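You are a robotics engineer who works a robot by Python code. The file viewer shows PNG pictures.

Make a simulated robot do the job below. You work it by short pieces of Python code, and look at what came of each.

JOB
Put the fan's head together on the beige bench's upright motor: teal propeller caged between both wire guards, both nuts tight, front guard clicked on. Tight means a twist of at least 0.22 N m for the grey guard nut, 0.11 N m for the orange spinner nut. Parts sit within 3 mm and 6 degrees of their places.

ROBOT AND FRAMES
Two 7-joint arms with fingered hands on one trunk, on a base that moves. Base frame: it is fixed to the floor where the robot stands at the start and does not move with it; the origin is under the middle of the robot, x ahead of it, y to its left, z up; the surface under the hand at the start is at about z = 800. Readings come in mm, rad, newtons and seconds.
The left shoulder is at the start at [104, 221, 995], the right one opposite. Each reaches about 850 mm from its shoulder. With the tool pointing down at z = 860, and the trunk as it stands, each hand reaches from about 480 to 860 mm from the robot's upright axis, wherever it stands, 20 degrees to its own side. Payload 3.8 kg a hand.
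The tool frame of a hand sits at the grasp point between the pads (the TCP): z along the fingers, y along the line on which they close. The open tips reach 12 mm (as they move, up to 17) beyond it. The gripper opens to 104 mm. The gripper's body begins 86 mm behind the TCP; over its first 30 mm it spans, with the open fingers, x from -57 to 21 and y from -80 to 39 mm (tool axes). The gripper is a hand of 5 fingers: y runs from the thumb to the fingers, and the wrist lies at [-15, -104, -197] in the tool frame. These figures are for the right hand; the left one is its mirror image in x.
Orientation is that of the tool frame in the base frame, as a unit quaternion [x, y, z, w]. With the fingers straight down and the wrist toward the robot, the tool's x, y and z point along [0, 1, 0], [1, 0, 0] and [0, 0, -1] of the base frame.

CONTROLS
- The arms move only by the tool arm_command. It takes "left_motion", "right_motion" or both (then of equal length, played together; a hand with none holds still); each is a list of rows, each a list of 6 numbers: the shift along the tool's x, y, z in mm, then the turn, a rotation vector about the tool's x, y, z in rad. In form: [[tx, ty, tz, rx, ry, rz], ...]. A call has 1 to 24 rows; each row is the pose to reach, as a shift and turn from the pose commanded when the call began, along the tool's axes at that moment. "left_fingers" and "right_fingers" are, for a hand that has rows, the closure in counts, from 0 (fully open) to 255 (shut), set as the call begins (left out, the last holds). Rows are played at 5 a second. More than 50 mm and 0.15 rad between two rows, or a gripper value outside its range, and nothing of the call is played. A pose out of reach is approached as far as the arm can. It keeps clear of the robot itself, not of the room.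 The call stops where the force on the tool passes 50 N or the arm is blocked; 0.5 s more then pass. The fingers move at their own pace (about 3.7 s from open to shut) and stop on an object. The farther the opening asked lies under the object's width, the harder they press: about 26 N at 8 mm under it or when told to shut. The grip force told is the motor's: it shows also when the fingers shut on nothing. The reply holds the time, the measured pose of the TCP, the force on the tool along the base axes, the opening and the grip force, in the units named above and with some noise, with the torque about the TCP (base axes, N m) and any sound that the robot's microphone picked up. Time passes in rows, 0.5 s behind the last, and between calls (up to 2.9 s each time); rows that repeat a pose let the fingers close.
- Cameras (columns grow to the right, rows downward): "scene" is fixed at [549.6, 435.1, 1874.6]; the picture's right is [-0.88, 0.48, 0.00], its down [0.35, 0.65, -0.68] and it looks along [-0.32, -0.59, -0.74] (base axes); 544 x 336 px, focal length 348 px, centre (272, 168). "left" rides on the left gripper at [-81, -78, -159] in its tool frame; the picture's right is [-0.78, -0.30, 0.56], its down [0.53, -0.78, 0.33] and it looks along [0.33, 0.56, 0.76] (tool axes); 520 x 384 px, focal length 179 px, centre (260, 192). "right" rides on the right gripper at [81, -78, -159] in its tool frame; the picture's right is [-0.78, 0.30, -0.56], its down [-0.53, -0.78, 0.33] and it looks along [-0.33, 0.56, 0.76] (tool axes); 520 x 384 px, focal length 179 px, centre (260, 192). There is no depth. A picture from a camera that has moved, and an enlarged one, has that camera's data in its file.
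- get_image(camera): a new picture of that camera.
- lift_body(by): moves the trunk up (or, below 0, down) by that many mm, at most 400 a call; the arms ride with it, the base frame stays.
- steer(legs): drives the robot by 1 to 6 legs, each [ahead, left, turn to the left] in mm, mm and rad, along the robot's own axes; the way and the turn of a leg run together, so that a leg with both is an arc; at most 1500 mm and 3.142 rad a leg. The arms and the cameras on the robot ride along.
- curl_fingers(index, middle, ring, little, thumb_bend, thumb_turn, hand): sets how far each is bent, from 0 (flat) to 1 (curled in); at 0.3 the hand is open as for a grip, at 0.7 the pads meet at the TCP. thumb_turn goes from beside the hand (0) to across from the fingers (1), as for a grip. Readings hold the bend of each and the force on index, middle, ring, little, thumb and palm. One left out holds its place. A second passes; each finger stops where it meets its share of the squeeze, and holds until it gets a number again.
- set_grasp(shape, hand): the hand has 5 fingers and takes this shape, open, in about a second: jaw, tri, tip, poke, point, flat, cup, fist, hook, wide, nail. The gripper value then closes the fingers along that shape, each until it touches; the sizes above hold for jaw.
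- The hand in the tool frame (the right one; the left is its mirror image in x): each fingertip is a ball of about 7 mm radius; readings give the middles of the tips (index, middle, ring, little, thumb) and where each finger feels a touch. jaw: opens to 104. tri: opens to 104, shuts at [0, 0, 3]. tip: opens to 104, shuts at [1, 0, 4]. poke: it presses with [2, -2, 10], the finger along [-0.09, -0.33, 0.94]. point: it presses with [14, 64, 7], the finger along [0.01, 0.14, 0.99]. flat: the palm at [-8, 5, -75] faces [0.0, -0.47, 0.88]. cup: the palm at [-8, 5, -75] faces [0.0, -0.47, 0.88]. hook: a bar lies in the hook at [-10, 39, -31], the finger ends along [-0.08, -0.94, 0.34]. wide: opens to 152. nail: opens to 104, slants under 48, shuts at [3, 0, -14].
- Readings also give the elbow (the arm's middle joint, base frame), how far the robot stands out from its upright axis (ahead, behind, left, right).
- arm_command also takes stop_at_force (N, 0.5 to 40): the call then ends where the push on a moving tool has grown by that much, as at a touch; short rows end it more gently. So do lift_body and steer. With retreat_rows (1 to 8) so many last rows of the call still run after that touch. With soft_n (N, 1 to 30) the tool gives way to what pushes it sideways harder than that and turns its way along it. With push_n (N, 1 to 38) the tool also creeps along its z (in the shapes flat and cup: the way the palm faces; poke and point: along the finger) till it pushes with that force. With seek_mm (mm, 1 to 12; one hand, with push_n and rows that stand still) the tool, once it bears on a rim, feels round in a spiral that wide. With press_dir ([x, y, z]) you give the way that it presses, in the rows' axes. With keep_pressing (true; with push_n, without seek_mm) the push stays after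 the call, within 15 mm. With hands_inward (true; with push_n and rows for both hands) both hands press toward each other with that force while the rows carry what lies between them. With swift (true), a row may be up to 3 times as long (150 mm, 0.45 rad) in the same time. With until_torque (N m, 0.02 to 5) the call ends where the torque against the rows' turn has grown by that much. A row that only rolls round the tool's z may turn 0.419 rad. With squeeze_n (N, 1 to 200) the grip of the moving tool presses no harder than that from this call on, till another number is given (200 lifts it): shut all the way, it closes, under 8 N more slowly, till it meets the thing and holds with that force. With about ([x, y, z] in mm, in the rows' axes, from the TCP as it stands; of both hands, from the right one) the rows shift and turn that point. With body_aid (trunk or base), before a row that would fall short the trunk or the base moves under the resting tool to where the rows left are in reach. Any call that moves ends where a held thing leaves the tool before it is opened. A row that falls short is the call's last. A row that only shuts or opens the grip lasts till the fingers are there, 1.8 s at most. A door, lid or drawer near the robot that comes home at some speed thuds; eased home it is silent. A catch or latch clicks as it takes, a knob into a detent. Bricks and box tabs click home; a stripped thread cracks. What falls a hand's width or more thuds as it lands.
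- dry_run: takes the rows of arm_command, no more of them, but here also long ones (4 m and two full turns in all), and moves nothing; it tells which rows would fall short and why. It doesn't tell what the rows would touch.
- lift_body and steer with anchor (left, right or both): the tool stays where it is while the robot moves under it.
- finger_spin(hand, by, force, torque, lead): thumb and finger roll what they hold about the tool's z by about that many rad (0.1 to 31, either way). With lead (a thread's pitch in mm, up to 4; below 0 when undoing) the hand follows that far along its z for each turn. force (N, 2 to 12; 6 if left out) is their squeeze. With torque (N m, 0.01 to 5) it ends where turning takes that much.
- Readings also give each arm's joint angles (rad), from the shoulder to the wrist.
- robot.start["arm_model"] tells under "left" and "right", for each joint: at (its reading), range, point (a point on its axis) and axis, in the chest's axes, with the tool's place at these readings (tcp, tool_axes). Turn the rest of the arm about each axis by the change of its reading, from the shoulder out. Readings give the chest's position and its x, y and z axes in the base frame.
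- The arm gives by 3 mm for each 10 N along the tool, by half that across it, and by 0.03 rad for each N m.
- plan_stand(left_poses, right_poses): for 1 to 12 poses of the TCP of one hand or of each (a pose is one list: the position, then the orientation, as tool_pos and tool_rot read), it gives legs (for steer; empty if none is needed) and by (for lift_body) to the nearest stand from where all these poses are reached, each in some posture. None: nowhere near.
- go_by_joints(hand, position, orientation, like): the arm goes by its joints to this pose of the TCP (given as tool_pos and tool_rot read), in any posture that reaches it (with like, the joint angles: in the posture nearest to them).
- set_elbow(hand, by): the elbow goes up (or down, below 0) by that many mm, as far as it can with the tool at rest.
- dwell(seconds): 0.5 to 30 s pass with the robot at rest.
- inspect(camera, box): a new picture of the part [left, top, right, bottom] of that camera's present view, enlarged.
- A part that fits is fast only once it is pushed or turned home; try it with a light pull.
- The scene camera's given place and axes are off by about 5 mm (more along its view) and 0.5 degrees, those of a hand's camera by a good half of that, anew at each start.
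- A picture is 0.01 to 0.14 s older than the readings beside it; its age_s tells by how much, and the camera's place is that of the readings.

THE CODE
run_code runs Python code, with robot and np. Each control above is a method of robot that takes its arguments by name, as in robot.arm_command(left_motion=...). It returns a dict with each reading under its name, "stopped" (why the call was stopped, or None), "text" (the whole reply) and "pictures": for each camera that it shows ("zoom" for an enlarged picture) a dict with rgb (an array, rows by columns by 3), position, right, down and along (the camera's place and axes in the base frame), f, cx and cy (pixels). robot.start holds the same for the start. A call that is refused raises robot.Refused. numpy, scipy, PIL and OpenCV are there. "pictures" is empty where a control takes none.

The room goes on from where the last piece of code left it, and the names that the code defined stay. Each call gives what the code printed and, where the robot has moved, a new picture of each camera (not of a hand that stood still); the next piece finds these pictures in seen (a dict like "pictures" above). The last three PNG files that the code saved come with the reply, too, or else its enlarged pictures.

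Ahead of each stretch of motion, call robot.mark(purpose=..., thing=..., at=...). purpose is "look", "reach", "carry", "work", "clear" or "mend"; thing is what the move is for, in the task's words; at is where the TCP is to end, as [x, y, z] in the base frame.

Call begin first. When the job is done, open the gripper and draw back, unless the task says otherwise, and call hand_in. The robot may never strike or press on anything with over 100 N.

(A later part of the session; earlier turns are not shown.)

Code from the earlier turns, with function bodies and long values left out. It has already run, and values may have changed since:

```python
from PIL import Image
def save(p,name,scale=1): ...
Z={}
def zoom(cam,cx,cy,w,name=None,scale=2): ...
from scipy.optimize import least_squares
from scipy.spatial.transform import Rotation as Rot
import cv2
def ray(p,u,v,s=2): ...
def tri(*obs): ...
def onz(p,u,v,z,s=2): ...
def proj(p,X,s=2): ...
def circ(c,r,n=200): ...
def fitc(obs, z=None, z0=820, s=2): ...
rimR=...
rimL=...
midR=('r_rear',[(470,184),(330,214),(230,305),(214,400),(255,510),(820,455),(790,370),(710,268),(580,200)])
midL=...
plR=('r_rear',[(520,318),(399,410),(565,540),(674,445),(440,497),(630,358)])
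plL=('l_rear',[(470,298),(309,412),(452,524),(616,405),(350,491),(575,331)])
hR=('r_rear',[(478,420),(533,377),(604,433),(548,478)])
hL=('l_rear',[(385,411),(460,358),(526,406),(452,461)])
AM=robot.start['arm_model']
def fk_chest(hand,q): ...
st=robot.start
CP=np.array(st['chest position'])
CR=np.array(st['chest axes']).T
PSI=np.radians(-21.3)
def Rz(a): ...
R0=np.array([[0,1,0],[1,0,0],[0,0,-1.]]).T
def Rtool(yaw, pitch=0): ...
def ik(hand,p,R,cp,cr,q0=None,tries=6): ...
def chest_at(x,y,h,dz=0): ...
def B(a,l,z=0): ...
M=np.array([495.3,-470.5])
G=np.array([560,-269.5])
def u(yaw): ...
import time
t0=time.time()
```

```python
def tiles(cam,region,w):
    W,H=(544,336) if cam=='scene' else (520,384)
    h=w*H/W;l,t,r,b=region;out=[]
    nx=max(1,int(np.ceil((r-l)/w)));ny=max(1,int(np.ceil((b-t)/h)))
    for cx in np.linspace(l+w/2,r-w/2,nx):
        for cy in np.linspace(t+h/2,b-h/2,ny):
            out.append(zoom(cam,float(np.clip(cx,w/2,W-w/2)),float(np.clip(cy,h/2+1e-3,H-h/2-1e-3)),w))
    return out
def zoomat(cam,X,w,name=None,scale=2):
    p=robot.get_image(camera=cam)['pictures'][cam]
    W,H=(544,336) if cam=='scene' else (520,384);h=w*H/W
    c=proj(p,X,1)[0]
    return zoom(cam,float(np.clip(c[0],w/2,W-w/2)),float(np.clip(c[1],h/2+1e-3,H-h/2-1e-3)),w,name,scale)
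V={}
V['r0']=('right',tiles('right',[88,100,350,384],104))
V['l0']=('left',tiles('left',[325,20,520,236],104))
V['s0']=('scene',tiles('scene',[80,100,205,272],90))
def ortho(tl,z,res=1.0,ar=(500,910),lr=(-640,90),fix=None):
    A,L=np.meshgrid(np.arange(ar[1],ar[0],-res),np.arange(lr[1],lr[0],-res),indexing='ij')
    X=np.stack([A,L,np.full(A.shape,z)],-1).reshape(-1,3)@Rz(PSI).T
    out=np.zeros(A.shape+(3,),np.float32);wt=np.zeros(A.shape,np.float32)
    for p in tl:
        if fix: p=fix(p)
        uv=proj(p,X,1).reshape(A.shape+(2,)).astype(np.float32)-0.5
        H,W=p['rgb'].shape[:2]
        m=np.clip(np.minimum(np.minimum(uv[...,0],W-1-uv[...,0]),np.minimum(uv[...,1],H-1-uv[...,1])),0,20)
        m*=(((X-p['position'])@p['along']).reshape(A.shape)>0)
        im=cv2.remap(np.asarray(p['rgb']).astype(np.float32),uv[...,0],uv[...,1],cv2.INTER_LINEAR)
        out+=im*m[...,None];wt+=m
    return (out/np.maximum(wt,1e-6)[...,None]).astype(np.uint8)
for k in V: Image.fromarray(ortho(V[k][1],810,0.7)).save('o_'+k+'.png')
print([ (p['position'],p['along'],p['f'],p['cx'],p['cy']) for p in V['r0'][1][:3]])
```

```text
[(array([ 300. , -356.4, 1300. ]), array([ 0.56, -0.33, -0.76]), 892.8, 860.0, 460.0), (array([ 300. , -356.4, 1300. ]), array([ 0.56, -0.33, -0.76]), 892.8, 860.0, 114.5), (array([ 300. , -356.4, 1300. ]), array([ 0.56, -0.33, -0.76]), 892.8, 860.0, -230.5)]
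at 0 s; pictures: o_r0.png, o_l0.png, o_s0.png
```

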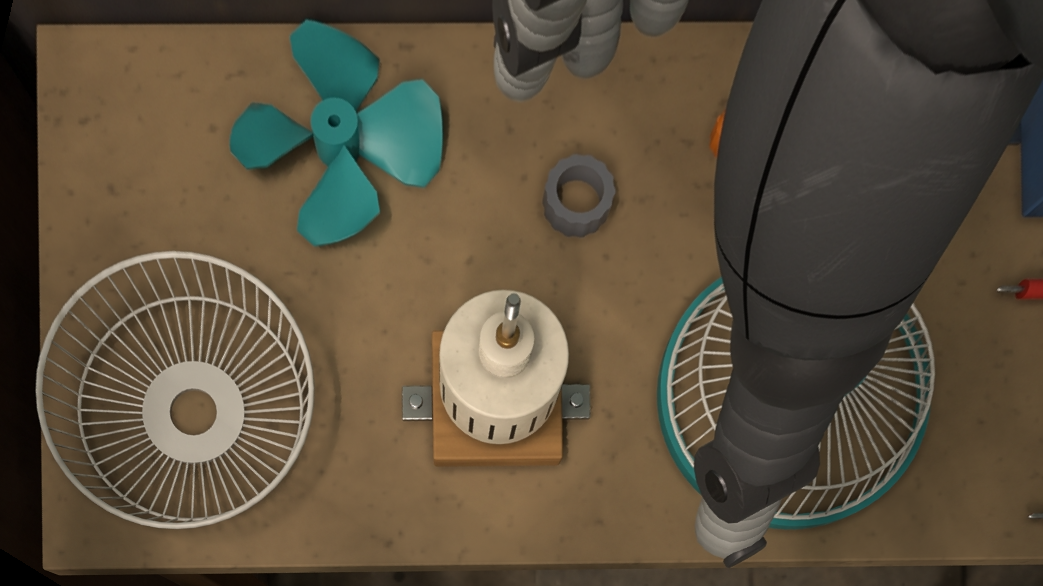

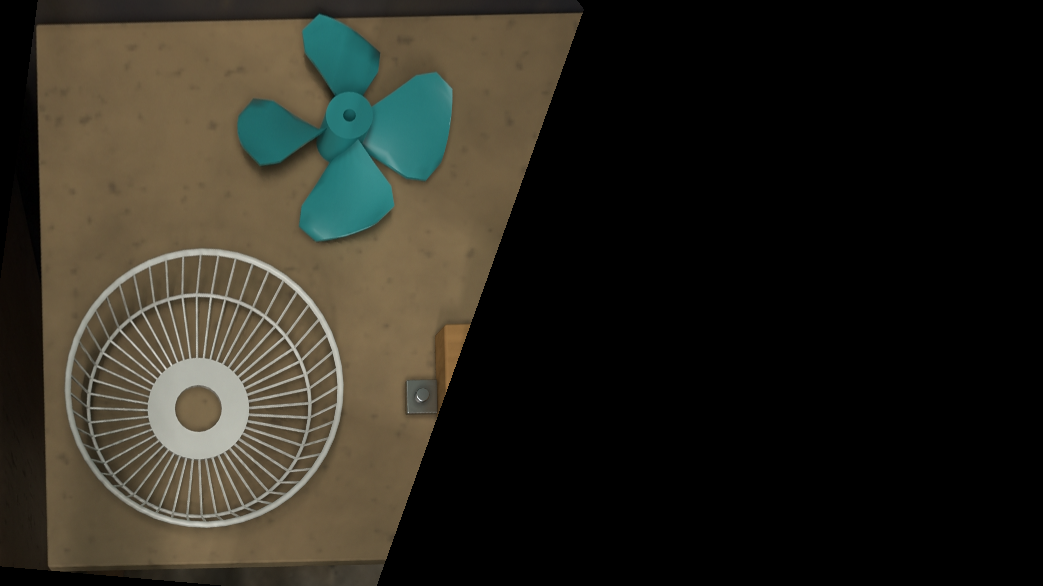

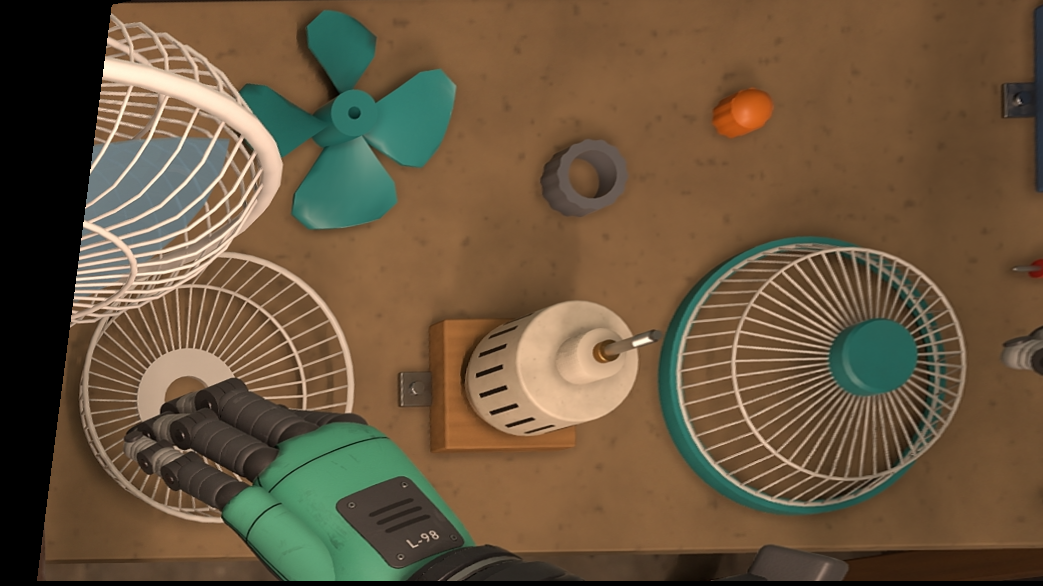

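```python
b=B(50,-262);th=PSI
Vm=np.array([[np.sin(th),-(1-np.cos(th))],[1-np.cos(th),np.sin(th)]])/th
leg=np.linalg.solve(Vm,b[:2]);print(b,leg)
endL=Rz(th)@np.array(st['left_tool_pos'])+b
robot.mark(purpose='reach',thing='rear wire guard',at=[float(v) for v in endL])
r=robot.steer(legs=[[float(leg[0]),float(leg[1]),float(th)]])
print(r['text']);last=r
```

```text
[ -48.59 -262.27    0.  ] [   0.72 -268.27]
t: 2.7
left_tool_pos: [385.0, -505.6, 1097.0]
left_tool_rot: [0.824, 0.567, 0.0, 0.0]
left_ft_force: [0.3, 0.2, -0.6]
left_wrist_torque: [0.01, -0.01, -0.02]
left_finger_gap: 103.6
left_gripper_force: 0.0
left_shape: jaw
left_bend: [0.3, 0.3, 0.3, 0.3, 0.3, 0.97]
left_finger forces: [0.0, 0.0, 0.0, 0.0, 0.1, 0.1]
left_fingertips: [[-6.6, 58.1, 2.9], [10.8, 59.4, 4.0], [27.3, 59.8, 0.7], [43.1, 57.6, -18.7], [0.5, -58.9, 1.7]]
left_joint angles: [2.3, 0.07, -1.066, 1.471, 1.237, -2.011, 1.26]
left_elbow: [378.5, -191.3, 1116.0]
right_tool_pos: [148.6, -801.6, 1141.5]
right_tool_rot: [0.824, 0.567, 0.0, 0.0]
right_ft_force: [0.0, -0.5, 0.4]
right_wrist_torque: [-0.02, -0.06, 0.03]
right_finger_gap: 103.7
right_gripper_force: 0.0
right_shape: jaw
right_bend: [0.3, 0.3, 0.3, 0.3, 0.3, 0.97]
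right_finger forces: [0.0, 0.0, 0.0, 0.1, 0.0, 0.1]
right_fingertips: [[6.2, 58.2, 2.6], [-10.8, 58.9, 4.0], [-28.1, 59.5, -0.3], [-43.5, 56.4, -18.8], [-0.3, -58.9, 1.9]]
right_joint angles: [0.75, 1.738, 0.614, 1.731, 1.803, -1.909, 0.271]
right_elbow: [-135.4, -764.9, 1062.6]
trunk travel left (down, up): [-95.0, 361.0]
robot x, y, heading: [-45.1, -258.1, -0.365]
stands out: [567.0, 358.0, 329.0, 569.0]
chest position: [14.2, -282.5, 1008.6]
chest axes: [[0.8804, -0.3372, -0.3333], [0.3576, 0.9339, -0.0003], [0.3114, -0.1189, 0.9428]]
at 3 s; pictures: scene, right, left
```

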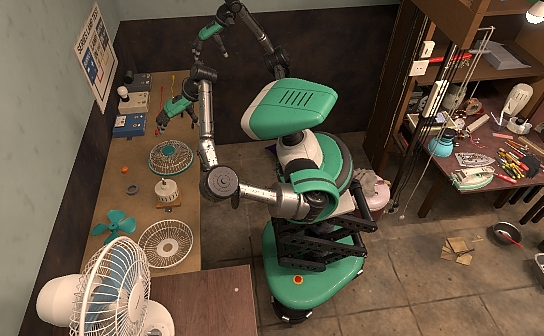

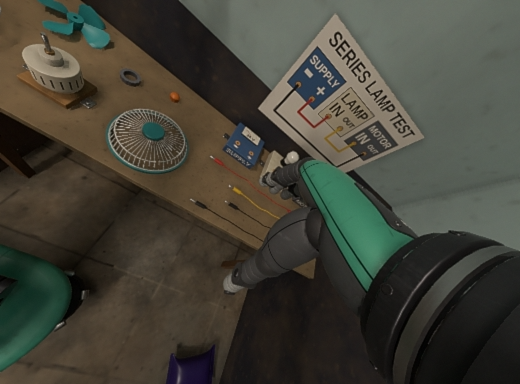

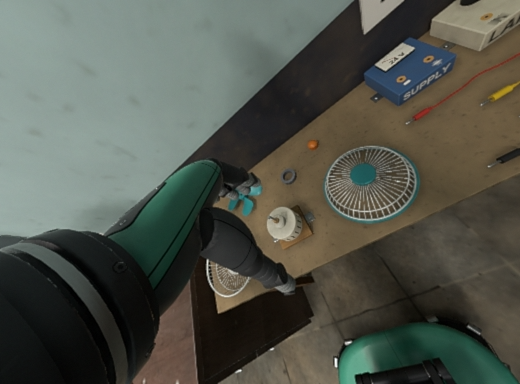

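```python
V['r1']=('right',tiles('right',[0,0,260,240],104))
V['l1']=('left',tiles('left',[200,90,450,320],104))
V['s1']=('scene',tiles('scene',[80,100,205,272],90))
for k in ('r1','l1','s1'): Image.fromarray(ortho(V[k][1],805,0.7)).save('o_'+k+'.png')
```

```text
at 3 s; pictures: o_r1.png, o_l1.png, o_s1.png
```

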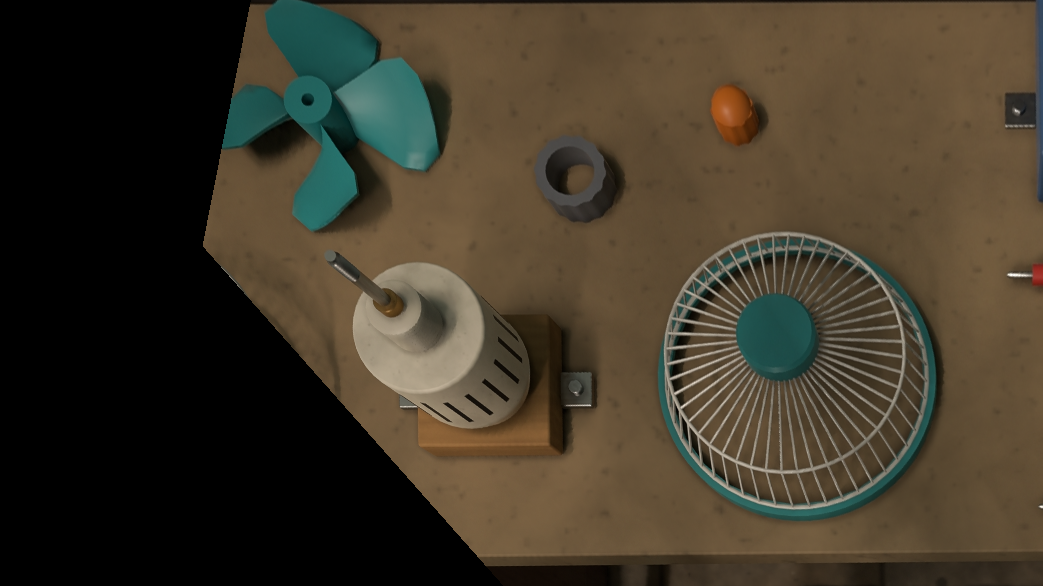

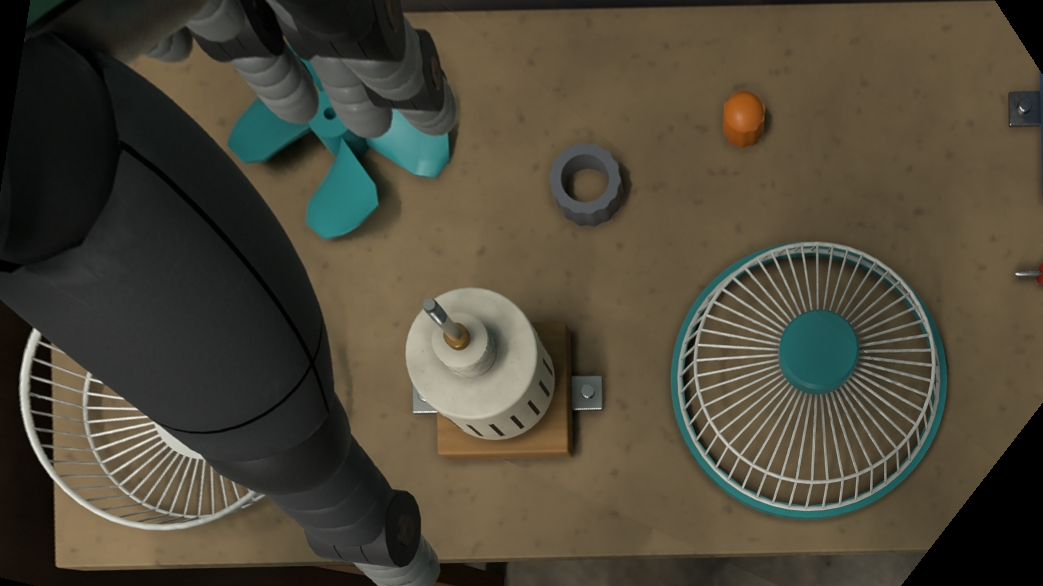

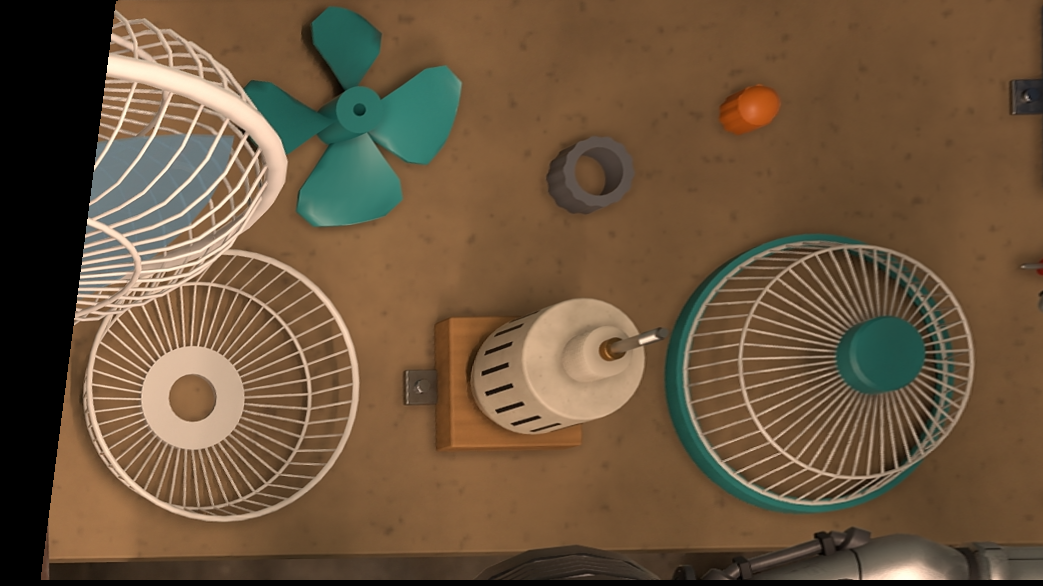

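```python
CAL={'left':np.zeros(6),'right':np.zeros(6),'scene':np.zeros(6)}
def fixp(p,c):
    Rm=np.stack([p['right'],p['down'],p['along']],1)
    U,_,Vt=np.linalg.svd(Rm);Rm=U@Vt
    R2=Rm@cv2.Rodrigues(np.array(c[3:],float))[0]
    q=dict(p);q['position']=np.array(p['position'])+Rm@c[:3];q['right'],q['down'],q['along']=R2.T
    return q
def tablemask(im):
    hsv=cv2.cvtColor(cv2.GaussianBlur(im,(0,0),0.8),cv2.COLOR_RGB2HSV).astype(float)
    ref=np.median(hsv[(hsv[...,2]>70)&(hsv[...,1]>60)&(hsv[...,0]<30)],axis=0)
    m=(abs(hsv[...,0]-ref[0])<5)&(abs(hsv[...,1]-ref[1])<25)&(abs(hsv[...,2]-ref[2])<40)
    return m.astype(np.uint8)
def bp(im):
    g=np.log(im.astype(np.float32).mean(2)+5);return cv2.GaussianBlur(g,(0,0),1.5)-cv2.GaussianBlur(g,(0,0),5)
def match(ka,kb,z,res=0.7,hw=22,sr=22,thr=0.6):
    ca,ta=V[ka];cb,tb=V[kb]
    A=ortho(ta,z,res,fix=lambda p:fixp(p,CAL[ca]));Bm=ortho(tb,z,res,fix=lambda p:fixp(p,CAL[cb]))
    k=np.ones((2*hw+17,2*hw+17),np.uint8)
    ma=cv2.erode(cv2.morphologyEx(tablemask(A),cv2.MORPH_CLOSE,np.ones((2,2),np.uint8)),k);mb=cv2.erode(cv2.morphologyEx(tablemask(Bm),cv2.MORPH_CLOSE,np.ones((2,2),np.uint8)),k)
    a,b=bp(A),bp(Bm);out=[]
    for i in range(hw+sr,a.shape[0]-hw-sr,16):
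        for j in range(hw+sr,a.shape[1]-hw-sr,16):
            if not ma[i,j]: continue
            c=cv2.matchTemplate(b[i-hw-sr:i+hw+sr+1,j-hw-sr:j+hw+sr+1],a[i-hw:i+hw+1,j-hw:j+hw+1],cv2.TM_CCOEFF_NORMED)
            y,x=np.unravel_index(c.argmax(),c.shape)
            if c.max()<thr or min(x,y)==0 or y==c.shape[0]-1 or x==c.shape[1]-1 or not mb[i+y-sr,j+x-sr]: continue
            dy=.5*(c[y-1,x]-c[y+1,x])/(c[y-1,x]-2*c[y,x]+c[y+1,x]);dx=.5*(c[y,x-1]-c[y,x+1])/(c[y,x-1]-2*c[y,x]+c[y,x+1])
            Xa=B(910-i*res,90-j*res,z);Xb=B(910-(i+y-sr+dy)*res,90-(j+x-sr+dx)*res,z)
            out.append((proj(fixp(ta[0],CAL[ca]),Xa,1)[0],proj(fixp(tb[0],CAL[cb]),Xb,1)[0]))
    return np.array(out)
def onzv(p,uv,z):
    d=p['along']+np.outer((uv[:,0]-p['cx'])/p['f'],p['right'])+np.outer((uv[:,1]-p['cy'])/p['f'],p['down'])
    return p['position']+d*((z-p['position'][2])/d[:,2])[:,None]
MT={}
def bundle(zprior=None):
    keys=sorted({k for kk in MT for k in kk if V[k][0]!='scene'})
    def unpack(x):
        C={'left':x[0:6],'right':x[6:12],'scene':x[12:18]}
        return C,x[18],{k:x[19+6*i:25+6*i] for i,k in enumerate(keys)}
    def res(x,show=False):
        C,z,E=unpack(x);o=[]
        for (ka,kb),m in MT.items():
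            if len(m)==0: continue
            pa=fixp(V[ka][1][0],C[V[ka][0]]+E.get(ka,0));pb=fixp(V[kb][1][0],C[V[kb][0]]+E.get(kb,0))
            d=(onzv(pa,m[:,0],z)-onzv(pb,m[:,1],z))[:,:2]
            if show: print(ka,kb,len(m),np.median(abs(d),0),d.mean(0))
            d=d.ravel()/0.4;o.append(np.sign(d)*np.sqrt(np.log1p(d*d)))
        sh=np.array([2,2,2,.004,.004,.004])
        o+=[C['left']/sh,C['right']/sh,C['scene']/np.array([5,5,9,.008,.008,.008])]
        o+=[E[k]/np.array([.15,.15,.15,.0003,.0003,.0003]) for k in keys]
        if zprior: o.append([(z-zprior[0])/zprior[1]])
        return np.concatenate(o)
    x0=np.r_[CAL['left'],CAL['right'],CAL['scene'],ZT,np.zeros(6*len(keys))]
    r=least_squares(res,x0,x_scale=np.r_[np.tile([1,1,1,.002,.002,.002],3),1,np.tile([1,1,1,.002,.002,.002],len(keys))])
    res(r.x,True);sd=np.sqrt(np.diag(np.linalg.inv(r.jac.T@r.jac)))
    C,z,E=unpack(r.x);S_=unpack(sd)
    for k in C: print(k,C[k][:3],C[k][3:]*1000,'sd',S_[0][k][:3],S_[0][k][3:]*1000)
    print('z',z,S_[1]);
    for k in E: print(k,E[k][:3],E[k][3:]*1000)
    return C,z
ZT=808
for it in range(2):
    for kk in[('s1','r0'),('s1','l0'),('s1','r1'),('s1','l1'),('r0','l0'),('r0','l1'),('r1','l1'),('r0','r1')]:
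        MT[kk]=match(*kk,ZT,sr=22 if it==0 else 6)
    CAL,ZT=bundle()
```

```text
s1 r0 122 [0.13 0.11] [-0.   -0.01]
s1 l0 36 [0.1  0.08] [-0.07 -0.01]
s1 r1 284 [0.08 0.1 ] [ 0. -0.]
s1 l1 294 [0.1 0.1] [0.   0.01]
r0 l0 128 [0.09 0.09] [ 0.02 -0.01]
r0 l1 127 [0.07 0.1 ] [-0.03 -0.  ]
r1 l1 332 [0.09 0.07] [0.03 0.02]
r0 r1 116 [0.12 0.11] [ 0.02 -0.05]
left [-1.63  1.76 -0.16] [3.3  0.13 2.37] sd [1.33 1.36 1.38] [0.79 0.57 0.94]
right [1.84 0.99 0.92] [ 0.31  4.9  -8.33] sd [1.29 1.29 1.35] [0.72 0.54 0.92]
scene [ 0.42 -0.87 12.56] [-0.19  0.95 -2.82] sd [1.6  1.32 1.98] [0.27 0.84 0.88]
z 800.1943422973169 1.5256551126516031
l0 [ 0.02 -0.08  0.19] [ 0.25 -0.31  0.3 ]
l1 [-0.03  0.09 -0.19] [-0.23  0.32 -0.29]
r0 [ 0.08  0.06 -0.24] [-0.12  0.37 -0.2 ]
r1 [-0.07 -0.06  0.24] [ 0.12 -0.34  0.15]
s1 r0 145 [0.07 0.1 ] [-0.02 -0.04]
s1 l0 34 [0.04 0.07] [-0.04  0.04]
s1 r1 317 [0.06 0.06] [ 0. -0.]
s1 l1 341 [0.06 0.07] [0.01 0.  ]
r0 l0 141 [0.05 0.07] [ 0.01 -0.01]
r0 l1 149 [0.06 0.08] [-0.    0.01]
r1 l1 355 [0.06 0.07] [ 0.   -0.02]
r0 r1 120 [0.09 0.09] [-0.01 -0.05]
left [-1.57  1.67 -0.09] [ 3.43 -0.11  2.12] sd [1.33 1.35 1.38] [0.77 0.55 0.93]
right [1.86 0.94 0.97] [ 0.49  5.11 -8.36] sd [1.29 1.29 1.35] [0.71 0.53 0.92]
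scene [ 0.59 -1.24 11.96] [-0.44  0.78 -2.97] sd [1.6  1.31 1.97] [0.25 0.83 0.87]
z 800.1094698491892 1.52516807713827
l0 [ 0.03 -0.07  0.2 ] [ 0.22 -0.32  0.29]
l1 [-0.04  0.08 -0.2 ] [-0.2   0.32 -0.28]
r0 [ 0.09  0.05 -0.24] [-0.12  0.33 -0.25]
r1 [-0.08 -0.05  0.25] [ 0.13 -0.3   0.2 ]
at 3 s; pictures: none, as the robot has not moved
```

```python
CAL,ZT=bundle((800,0.5))
CAMOF={'s':'scene','l':'left','r':'right'}
ZRAW=dict(Z)
def refix():
    for k,p in ZRAW.items(): Z[k]=fixp(p,CAL[CAMOF[k[0]]])
refix()
def shot(name,X,w,scale=2):
    cam=CAMOF[name[0]]
    z=zoomat(cam,X,w,name,scale);ZRAW[name]=z;Z[name]=fixp(z,CAL[cam]);return Z[name]
print('shaft top',tri(('s_motor',499,141),('r_motor',736,296)))
print('prop top',tri(('s_rear',320,256),('r_prop',535,340),('l_prop',481,363)))
print('nut top',tri(('s_nuts',606,470),('r_nuts',605,252)))
print('rim',fitc([rimR,rimL]));print('mid',fitc([midR,midL]));print('plate',fitc([plR,plL]));print('hole',fitc([hR,hL]))
shot('r_motor1',[495,-470,885],70);shot('l_motor1',[495,-470,885],60);shot('l_front1',[428,-675,825],130)
```

```text
s1 r0 145 [0.07 0.1 ] [-0.02 -0.04]
s1 l0 34 [0.04 0.07] [-0.04  0.04]
s1 r1 317 [0.06 0.06] [ 0. -0.]
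s1 l1 341 [0.06 0.07] [0.01 0.  ]
r0 l0 141 [0.05 0.07] [ 0.01 -0.01]
r0 l1 149 [0.06 0.08] [-0.01  0.01]
r1 l1 355 [0.06 0.07] [ 0.   -0.02]
r0 r1 120 [0.09 0.09] [-0.01 -0.05]
left [-1.53  1.67 -0.01] [ 3.43 -0.11  2.12] sd [1.19 1.35 0.73] [0.77 0.55 0.93]
right [1.84 0.95 1.05] [ 0.49  5.11 -8.36] sd [1.23 1.28 0.6 ] [0.71 0.53 0.92]
scene [ 0.56 -1.17 11.98] [-0.45  0.78 -2.97] sd [1.55 0.89 1.95] [0.25 0.83 0.87]
z 800.0107244880655 0.4751199927523981
l0 [ 0.03 -0.07  0.2 ] [ 0.22 -0.32  0.29]
l1 [-0.04  0.08 -0.2 ] [-0.2   0.32 -0.28]
r0 [ 0.09  0.05 -0.24] [-0.12  0.33 -0.25]
r1 [-0.08 -0.05  0.25] [ 0.13 -0.3   0.2 ]
shaft top (array([ 496.78, -475.27,  924.79]), [0.0, 0.0])
prop top (array([ 708.06, -436.02,  822.67]), [0.2, 0.3, 0.3])
nut top (array([ 610.3 , -580.71,  813.8 ]), [0.4, 0.4])
rim (array([ 565.63, -271.98,   89.47,  837.54]), 0.34)
mid (array([ 565.45, -271.84,   77.6 ,  810.05]), 0.45)
plate (array([ 565.96, -272.06,   36.07,  804.26]), 0.28)
hole (array([ 565.96, -271.97,   16.47,  804.13]), 0.09)
at 3 s; pictures: r_motor1.png, l_motor1.png, l_front1.png
```

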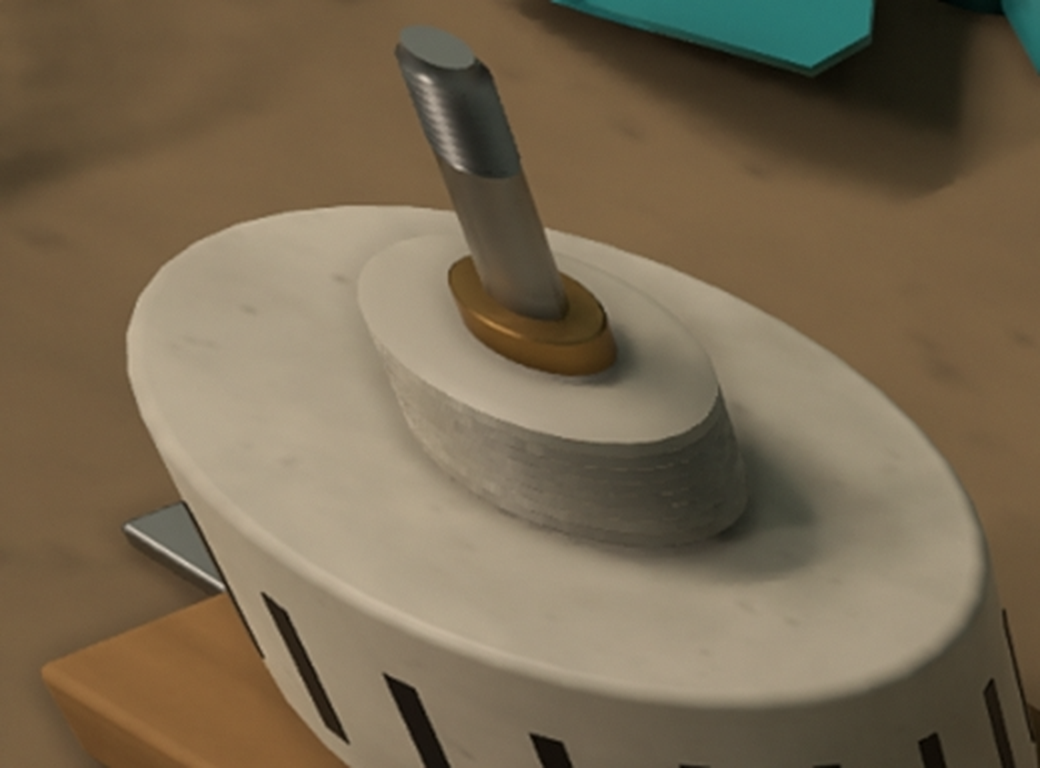

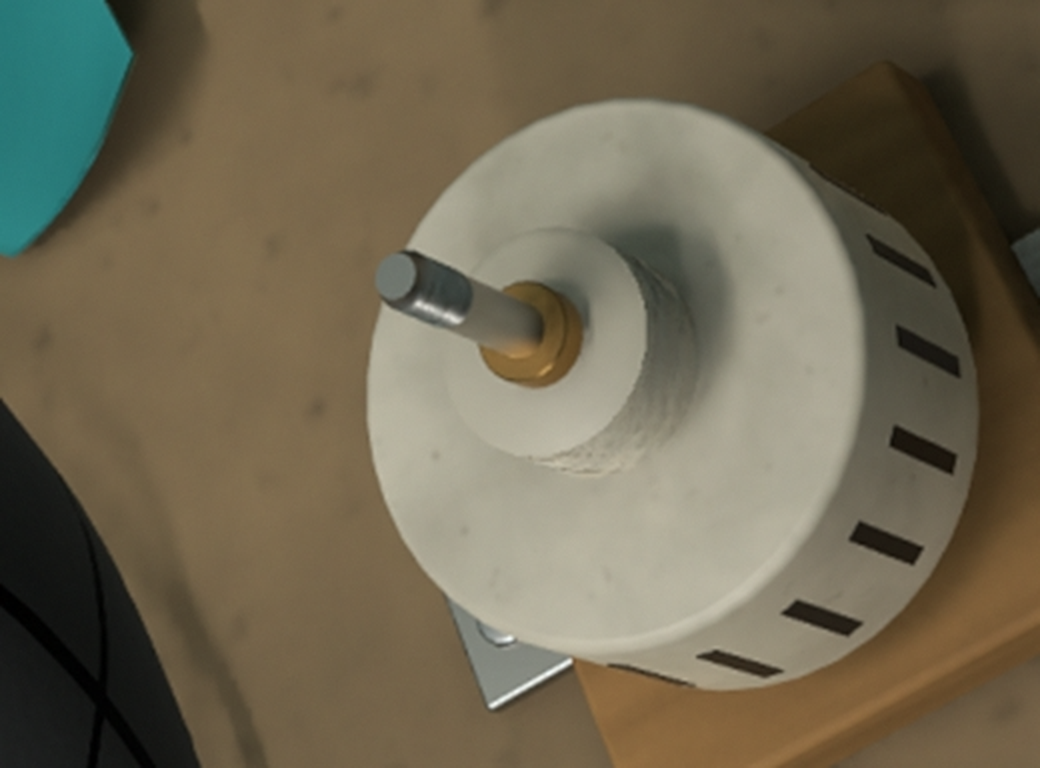

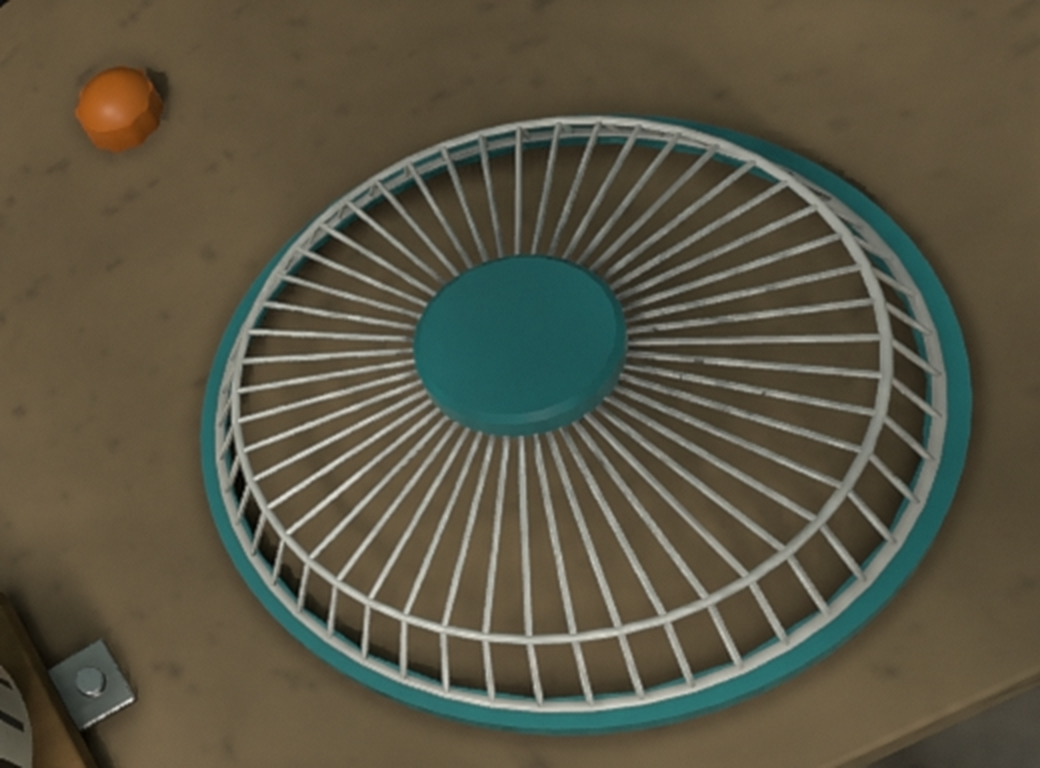

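```python
top,e=tri(('s_motor',499,141),('r_motor',736,296),('r_motor1',437,47),('l_motor1',397,277));print('shaft top',top,e)
M=top[:2].copy()
print('shaft tip face',fitc([('r_motor1',[(399,38),(476,57),(425,27),(450,68)]),('l_motor1',[(378,280),(416,274),(400,253),(394,302)])],z0=925))
print('boss top',fitc([('r_motor',[(630,267),(718,370),(645,446),(551,350)]),('r_motor1',[(358,285),(430,237),(620,444),(720,390),(470,405),(690,322)]),('l_motor1',[(555,228),(646,330),(535,458),(620,410)])],z0=886))
print('boss bottom',fitc([('r_motor',[(517,375),(600,463),(545,440)]),('r_motor1',[(650,546),(745,510),(500,505)]),('l_motor1',[(697,355),(590,477)]),('s_motor',[(548,339),(619,280)])],z0=870))
print('collar top',fitc([('r_motor1',[(448,275),(470,256),(607,320),(565,343),(490,322)]),('l_motor1',[(528,282),(570,332),(520,382),(481,350)])],z0=890))
print('motor top',fitc([('r_motor',[(565,169),(790,400),(600,601),(388,380),(450,535),(720,245)]),('r_motor1',[(128,340),(360,206),(730,697),(985,560),(850,385)]),('l_motor1',[(640,99),(367,400),(860,350),(600,648)])],z0=870))
print('thread bottom', tri(('r_motor1',484,158),('l_motor1',450,301)))
print('front cap top',fitc([('s_front',[(430,240),(530,172),(588,212),(490,280)]),('l_front1',[(420,340),(525,255),(615,325),(510,413)])],z0=850))
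print('front cap side top',fitc([('s_front',[(425,245),(490,289),(592,225)]),('l_front1',[(414,345),(510,425),(624,335)])],z0=850))
print('front cap bottom',fitc([('s_front',[(500,307),(597,243),(450,294),(570,285)]),('l_front1',[(510,436),(627,345),(450,420),(590,410)])],z0=840))
print('front mid',fitc([('s_front',[(565,101),(262,310),(470,462),(779,240),(690,392),(335,430)]),('l_front1',[(570,120),(235,400),(530,640),(886,360),(750,580),(340,582)])],z0=835))
print('front wire rim',fitc([('s_front',[(500,553),(243,395),(835,300),(735,473),(335,520)]),('l_front1',[(565,708),(937,400),(830,615),(335,638)])],z0=812))
print('front rim bottom',fitc([('s_front',[(520,589),(858,320),(330,548),(740,512)]),('l_front1',[(570,735),(972,400),(201,435),(800,673),(350,675)])],z0=800))
shot('l_nuts1',[612,-635,810],60);shot('r_nuts1',[612,-635,810],80);shot('r_front1',[428,-675,825],110)
```

```text
shaft top [ 496.86 -475.13  925.25] [0.3, 0.3, 0.3, 0.3]
shaft tip face (array([ 496.5 , -475.43,    3.01,  925.98]), 0.14)
boss top (array([ 497.01, -475.36,   16.  ,  886.58]), 0.26)
boss bottom (array([ 496.55, -475.54,   15.54,  870.72]), 0.23)
collar top (array([ 496.25, -475.73,    6.9 ,  893.32]), 0.1)
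motor top (array([ 496.3 , -475.26,   38.98,  869.48]), 0.78)
thread bottom (array([ 497.53, -475.26,  911.23]), [0.2, 0.2])
front cap top (array([ 427.07, -675.37,   23.18,  857.32]), 0.58)
front cap side top (array([ 427.13, -674.93,   24.7 ,  855.05]), 0.12)
front cap bottom (array([ 427.08, -674.64,   24.79,  847.57]), 0.17)
front mid (array([ 427.01, -675.13,   77.78,  836.04]), 0.22)
front wire rim (array([ 426.93, -675.36,   89.71,  808.21]), 0.43)
front rim bottom (array([ 427.36, -675.19,   96.47,  801.03]), 1.14)
at 3 s; pictures: l_nuts1.png, r_nuts1.png, r_front1.png
```

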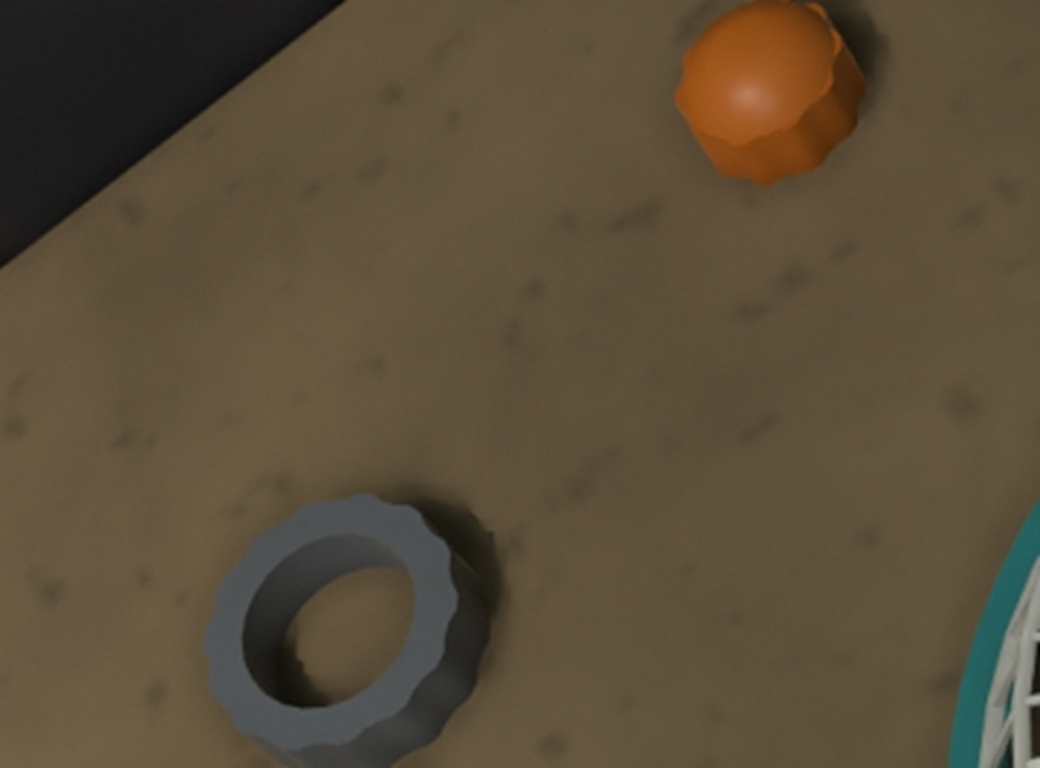

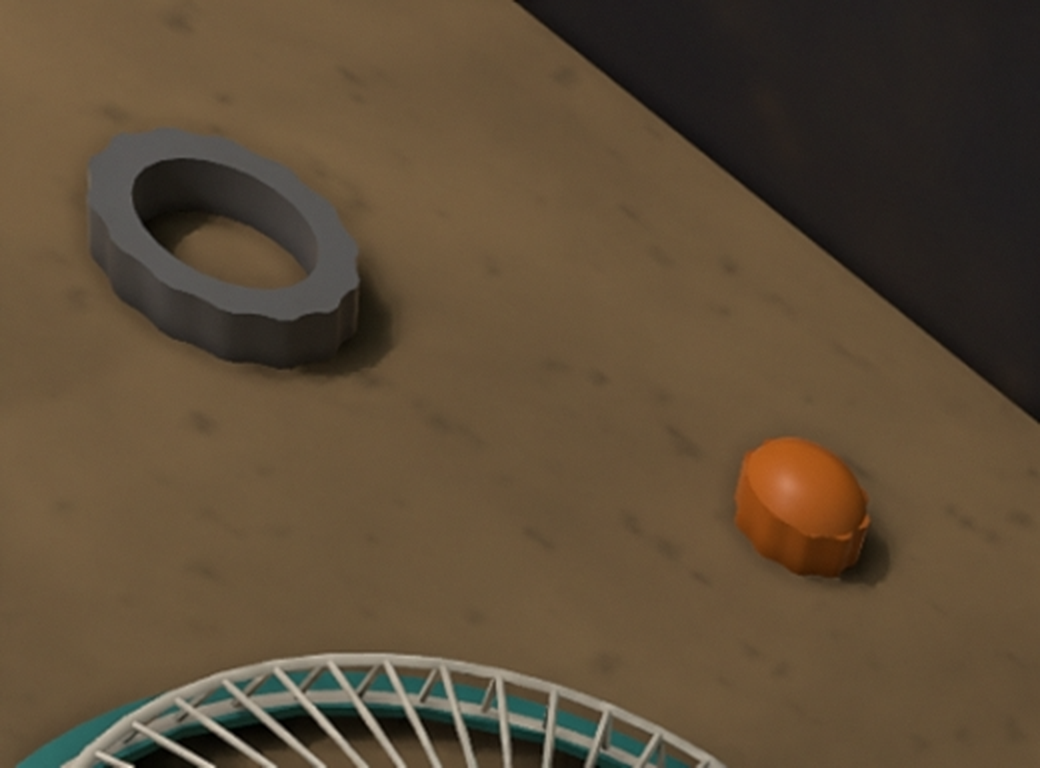

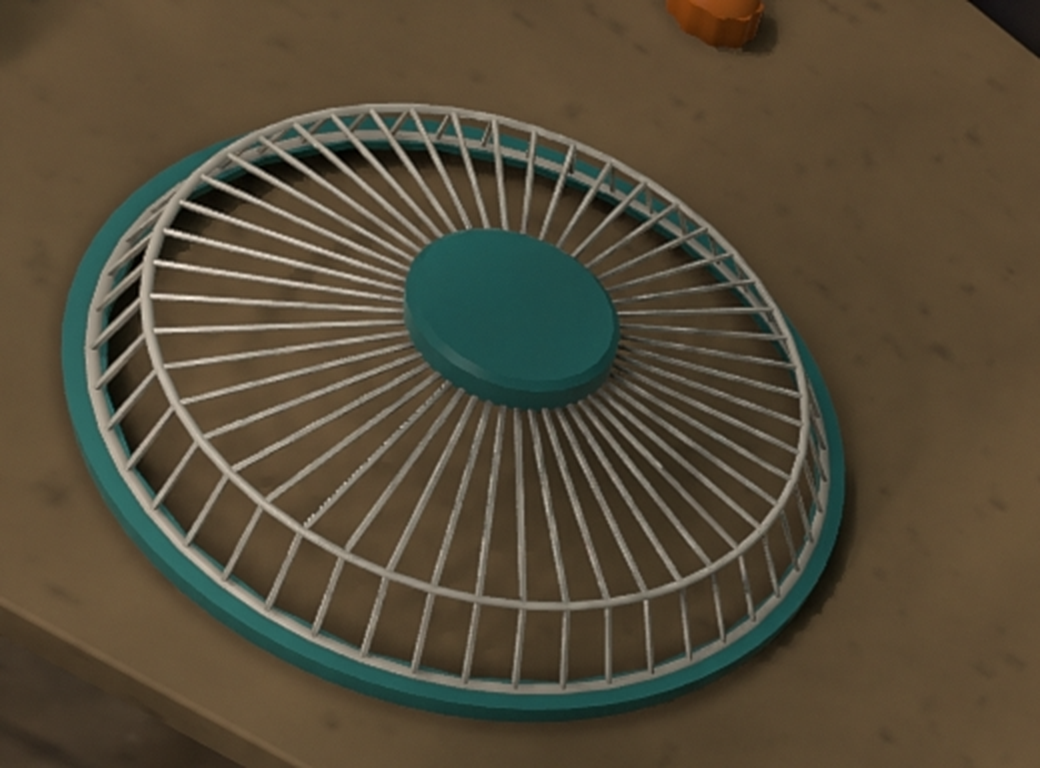

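```python
print('nut in',fitc([('s_nuts',[(538,485),(625,418),(674,455),(590,522)]),('l_nuts1',[(243,640),(350,535),(415,595),(310,708)]),('r_nuts1',[(132,195),(190,159),(317,250),(260,290)])],z0=814))
print('nut out',fitc([('s_nuts',[(503,492),(640,397),(709,445),(580,546)]),('l_nuts1',[(205,645),(360,494),(458,600),(285,751)]),('r_nuts1',[(88,205),(170,128),(359,280),(290,320)])],z0=814))
print('orange top',fitc([('s_nuts',[(431,182),(470,207),(545,150),(520,192)]),('l_nuts1',[(675,98),(742,144),(832,80),(822,7),(795,125)]),('r_nuts1',[(742,462),(810,537),(871,521),(850,538),(770,516)])],z0=818))
print('orange bottom',fitc([('s_nuts',[(490,240),(559,190),(540,222)]),('l_nuts1',[(763,185),(865,88),(856,125),(815,168)]),('r_nuts1',[(736,522),(805,575),(840,576),(765,556)])],z0=800))
S0={k:fixp(p,CAL[k]) for k,p in robot.start['pictures'].items()}
print('desk front corner',tri((S0['scene'],251,265,1),(S0['left'],349,325,1)))
print('desk back corner',tri((S0['right'],212,84,1),(S0['left'],311,99,1)))
save(S0['left'],'a.png',2);save(S0['scene'],'b.png',2);save(S0['right'],'c.png',2)
```

```text
nut in (array([ 610.5 , -581.26,   16.56,  813.87]), 0.16)
nut out (array([ 610.51, -581.13,   24.49,  813.75]), 0.3)
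orange top (array([ 613.2 , -699.97,   14.57,  813.55]), 0.23)
orange bottom (array([ 613.5 , -699.99,   14.76,  800.58]), 0.16)
desk front corner (array([358.89, -48.89, 864.58]), [2.6, 2.6])
desk back corner (array([ 861.39, -240.73,  876.79]), [0.0, 0.0])
at 3 s; pictures: a.png, b.png, c.png
```

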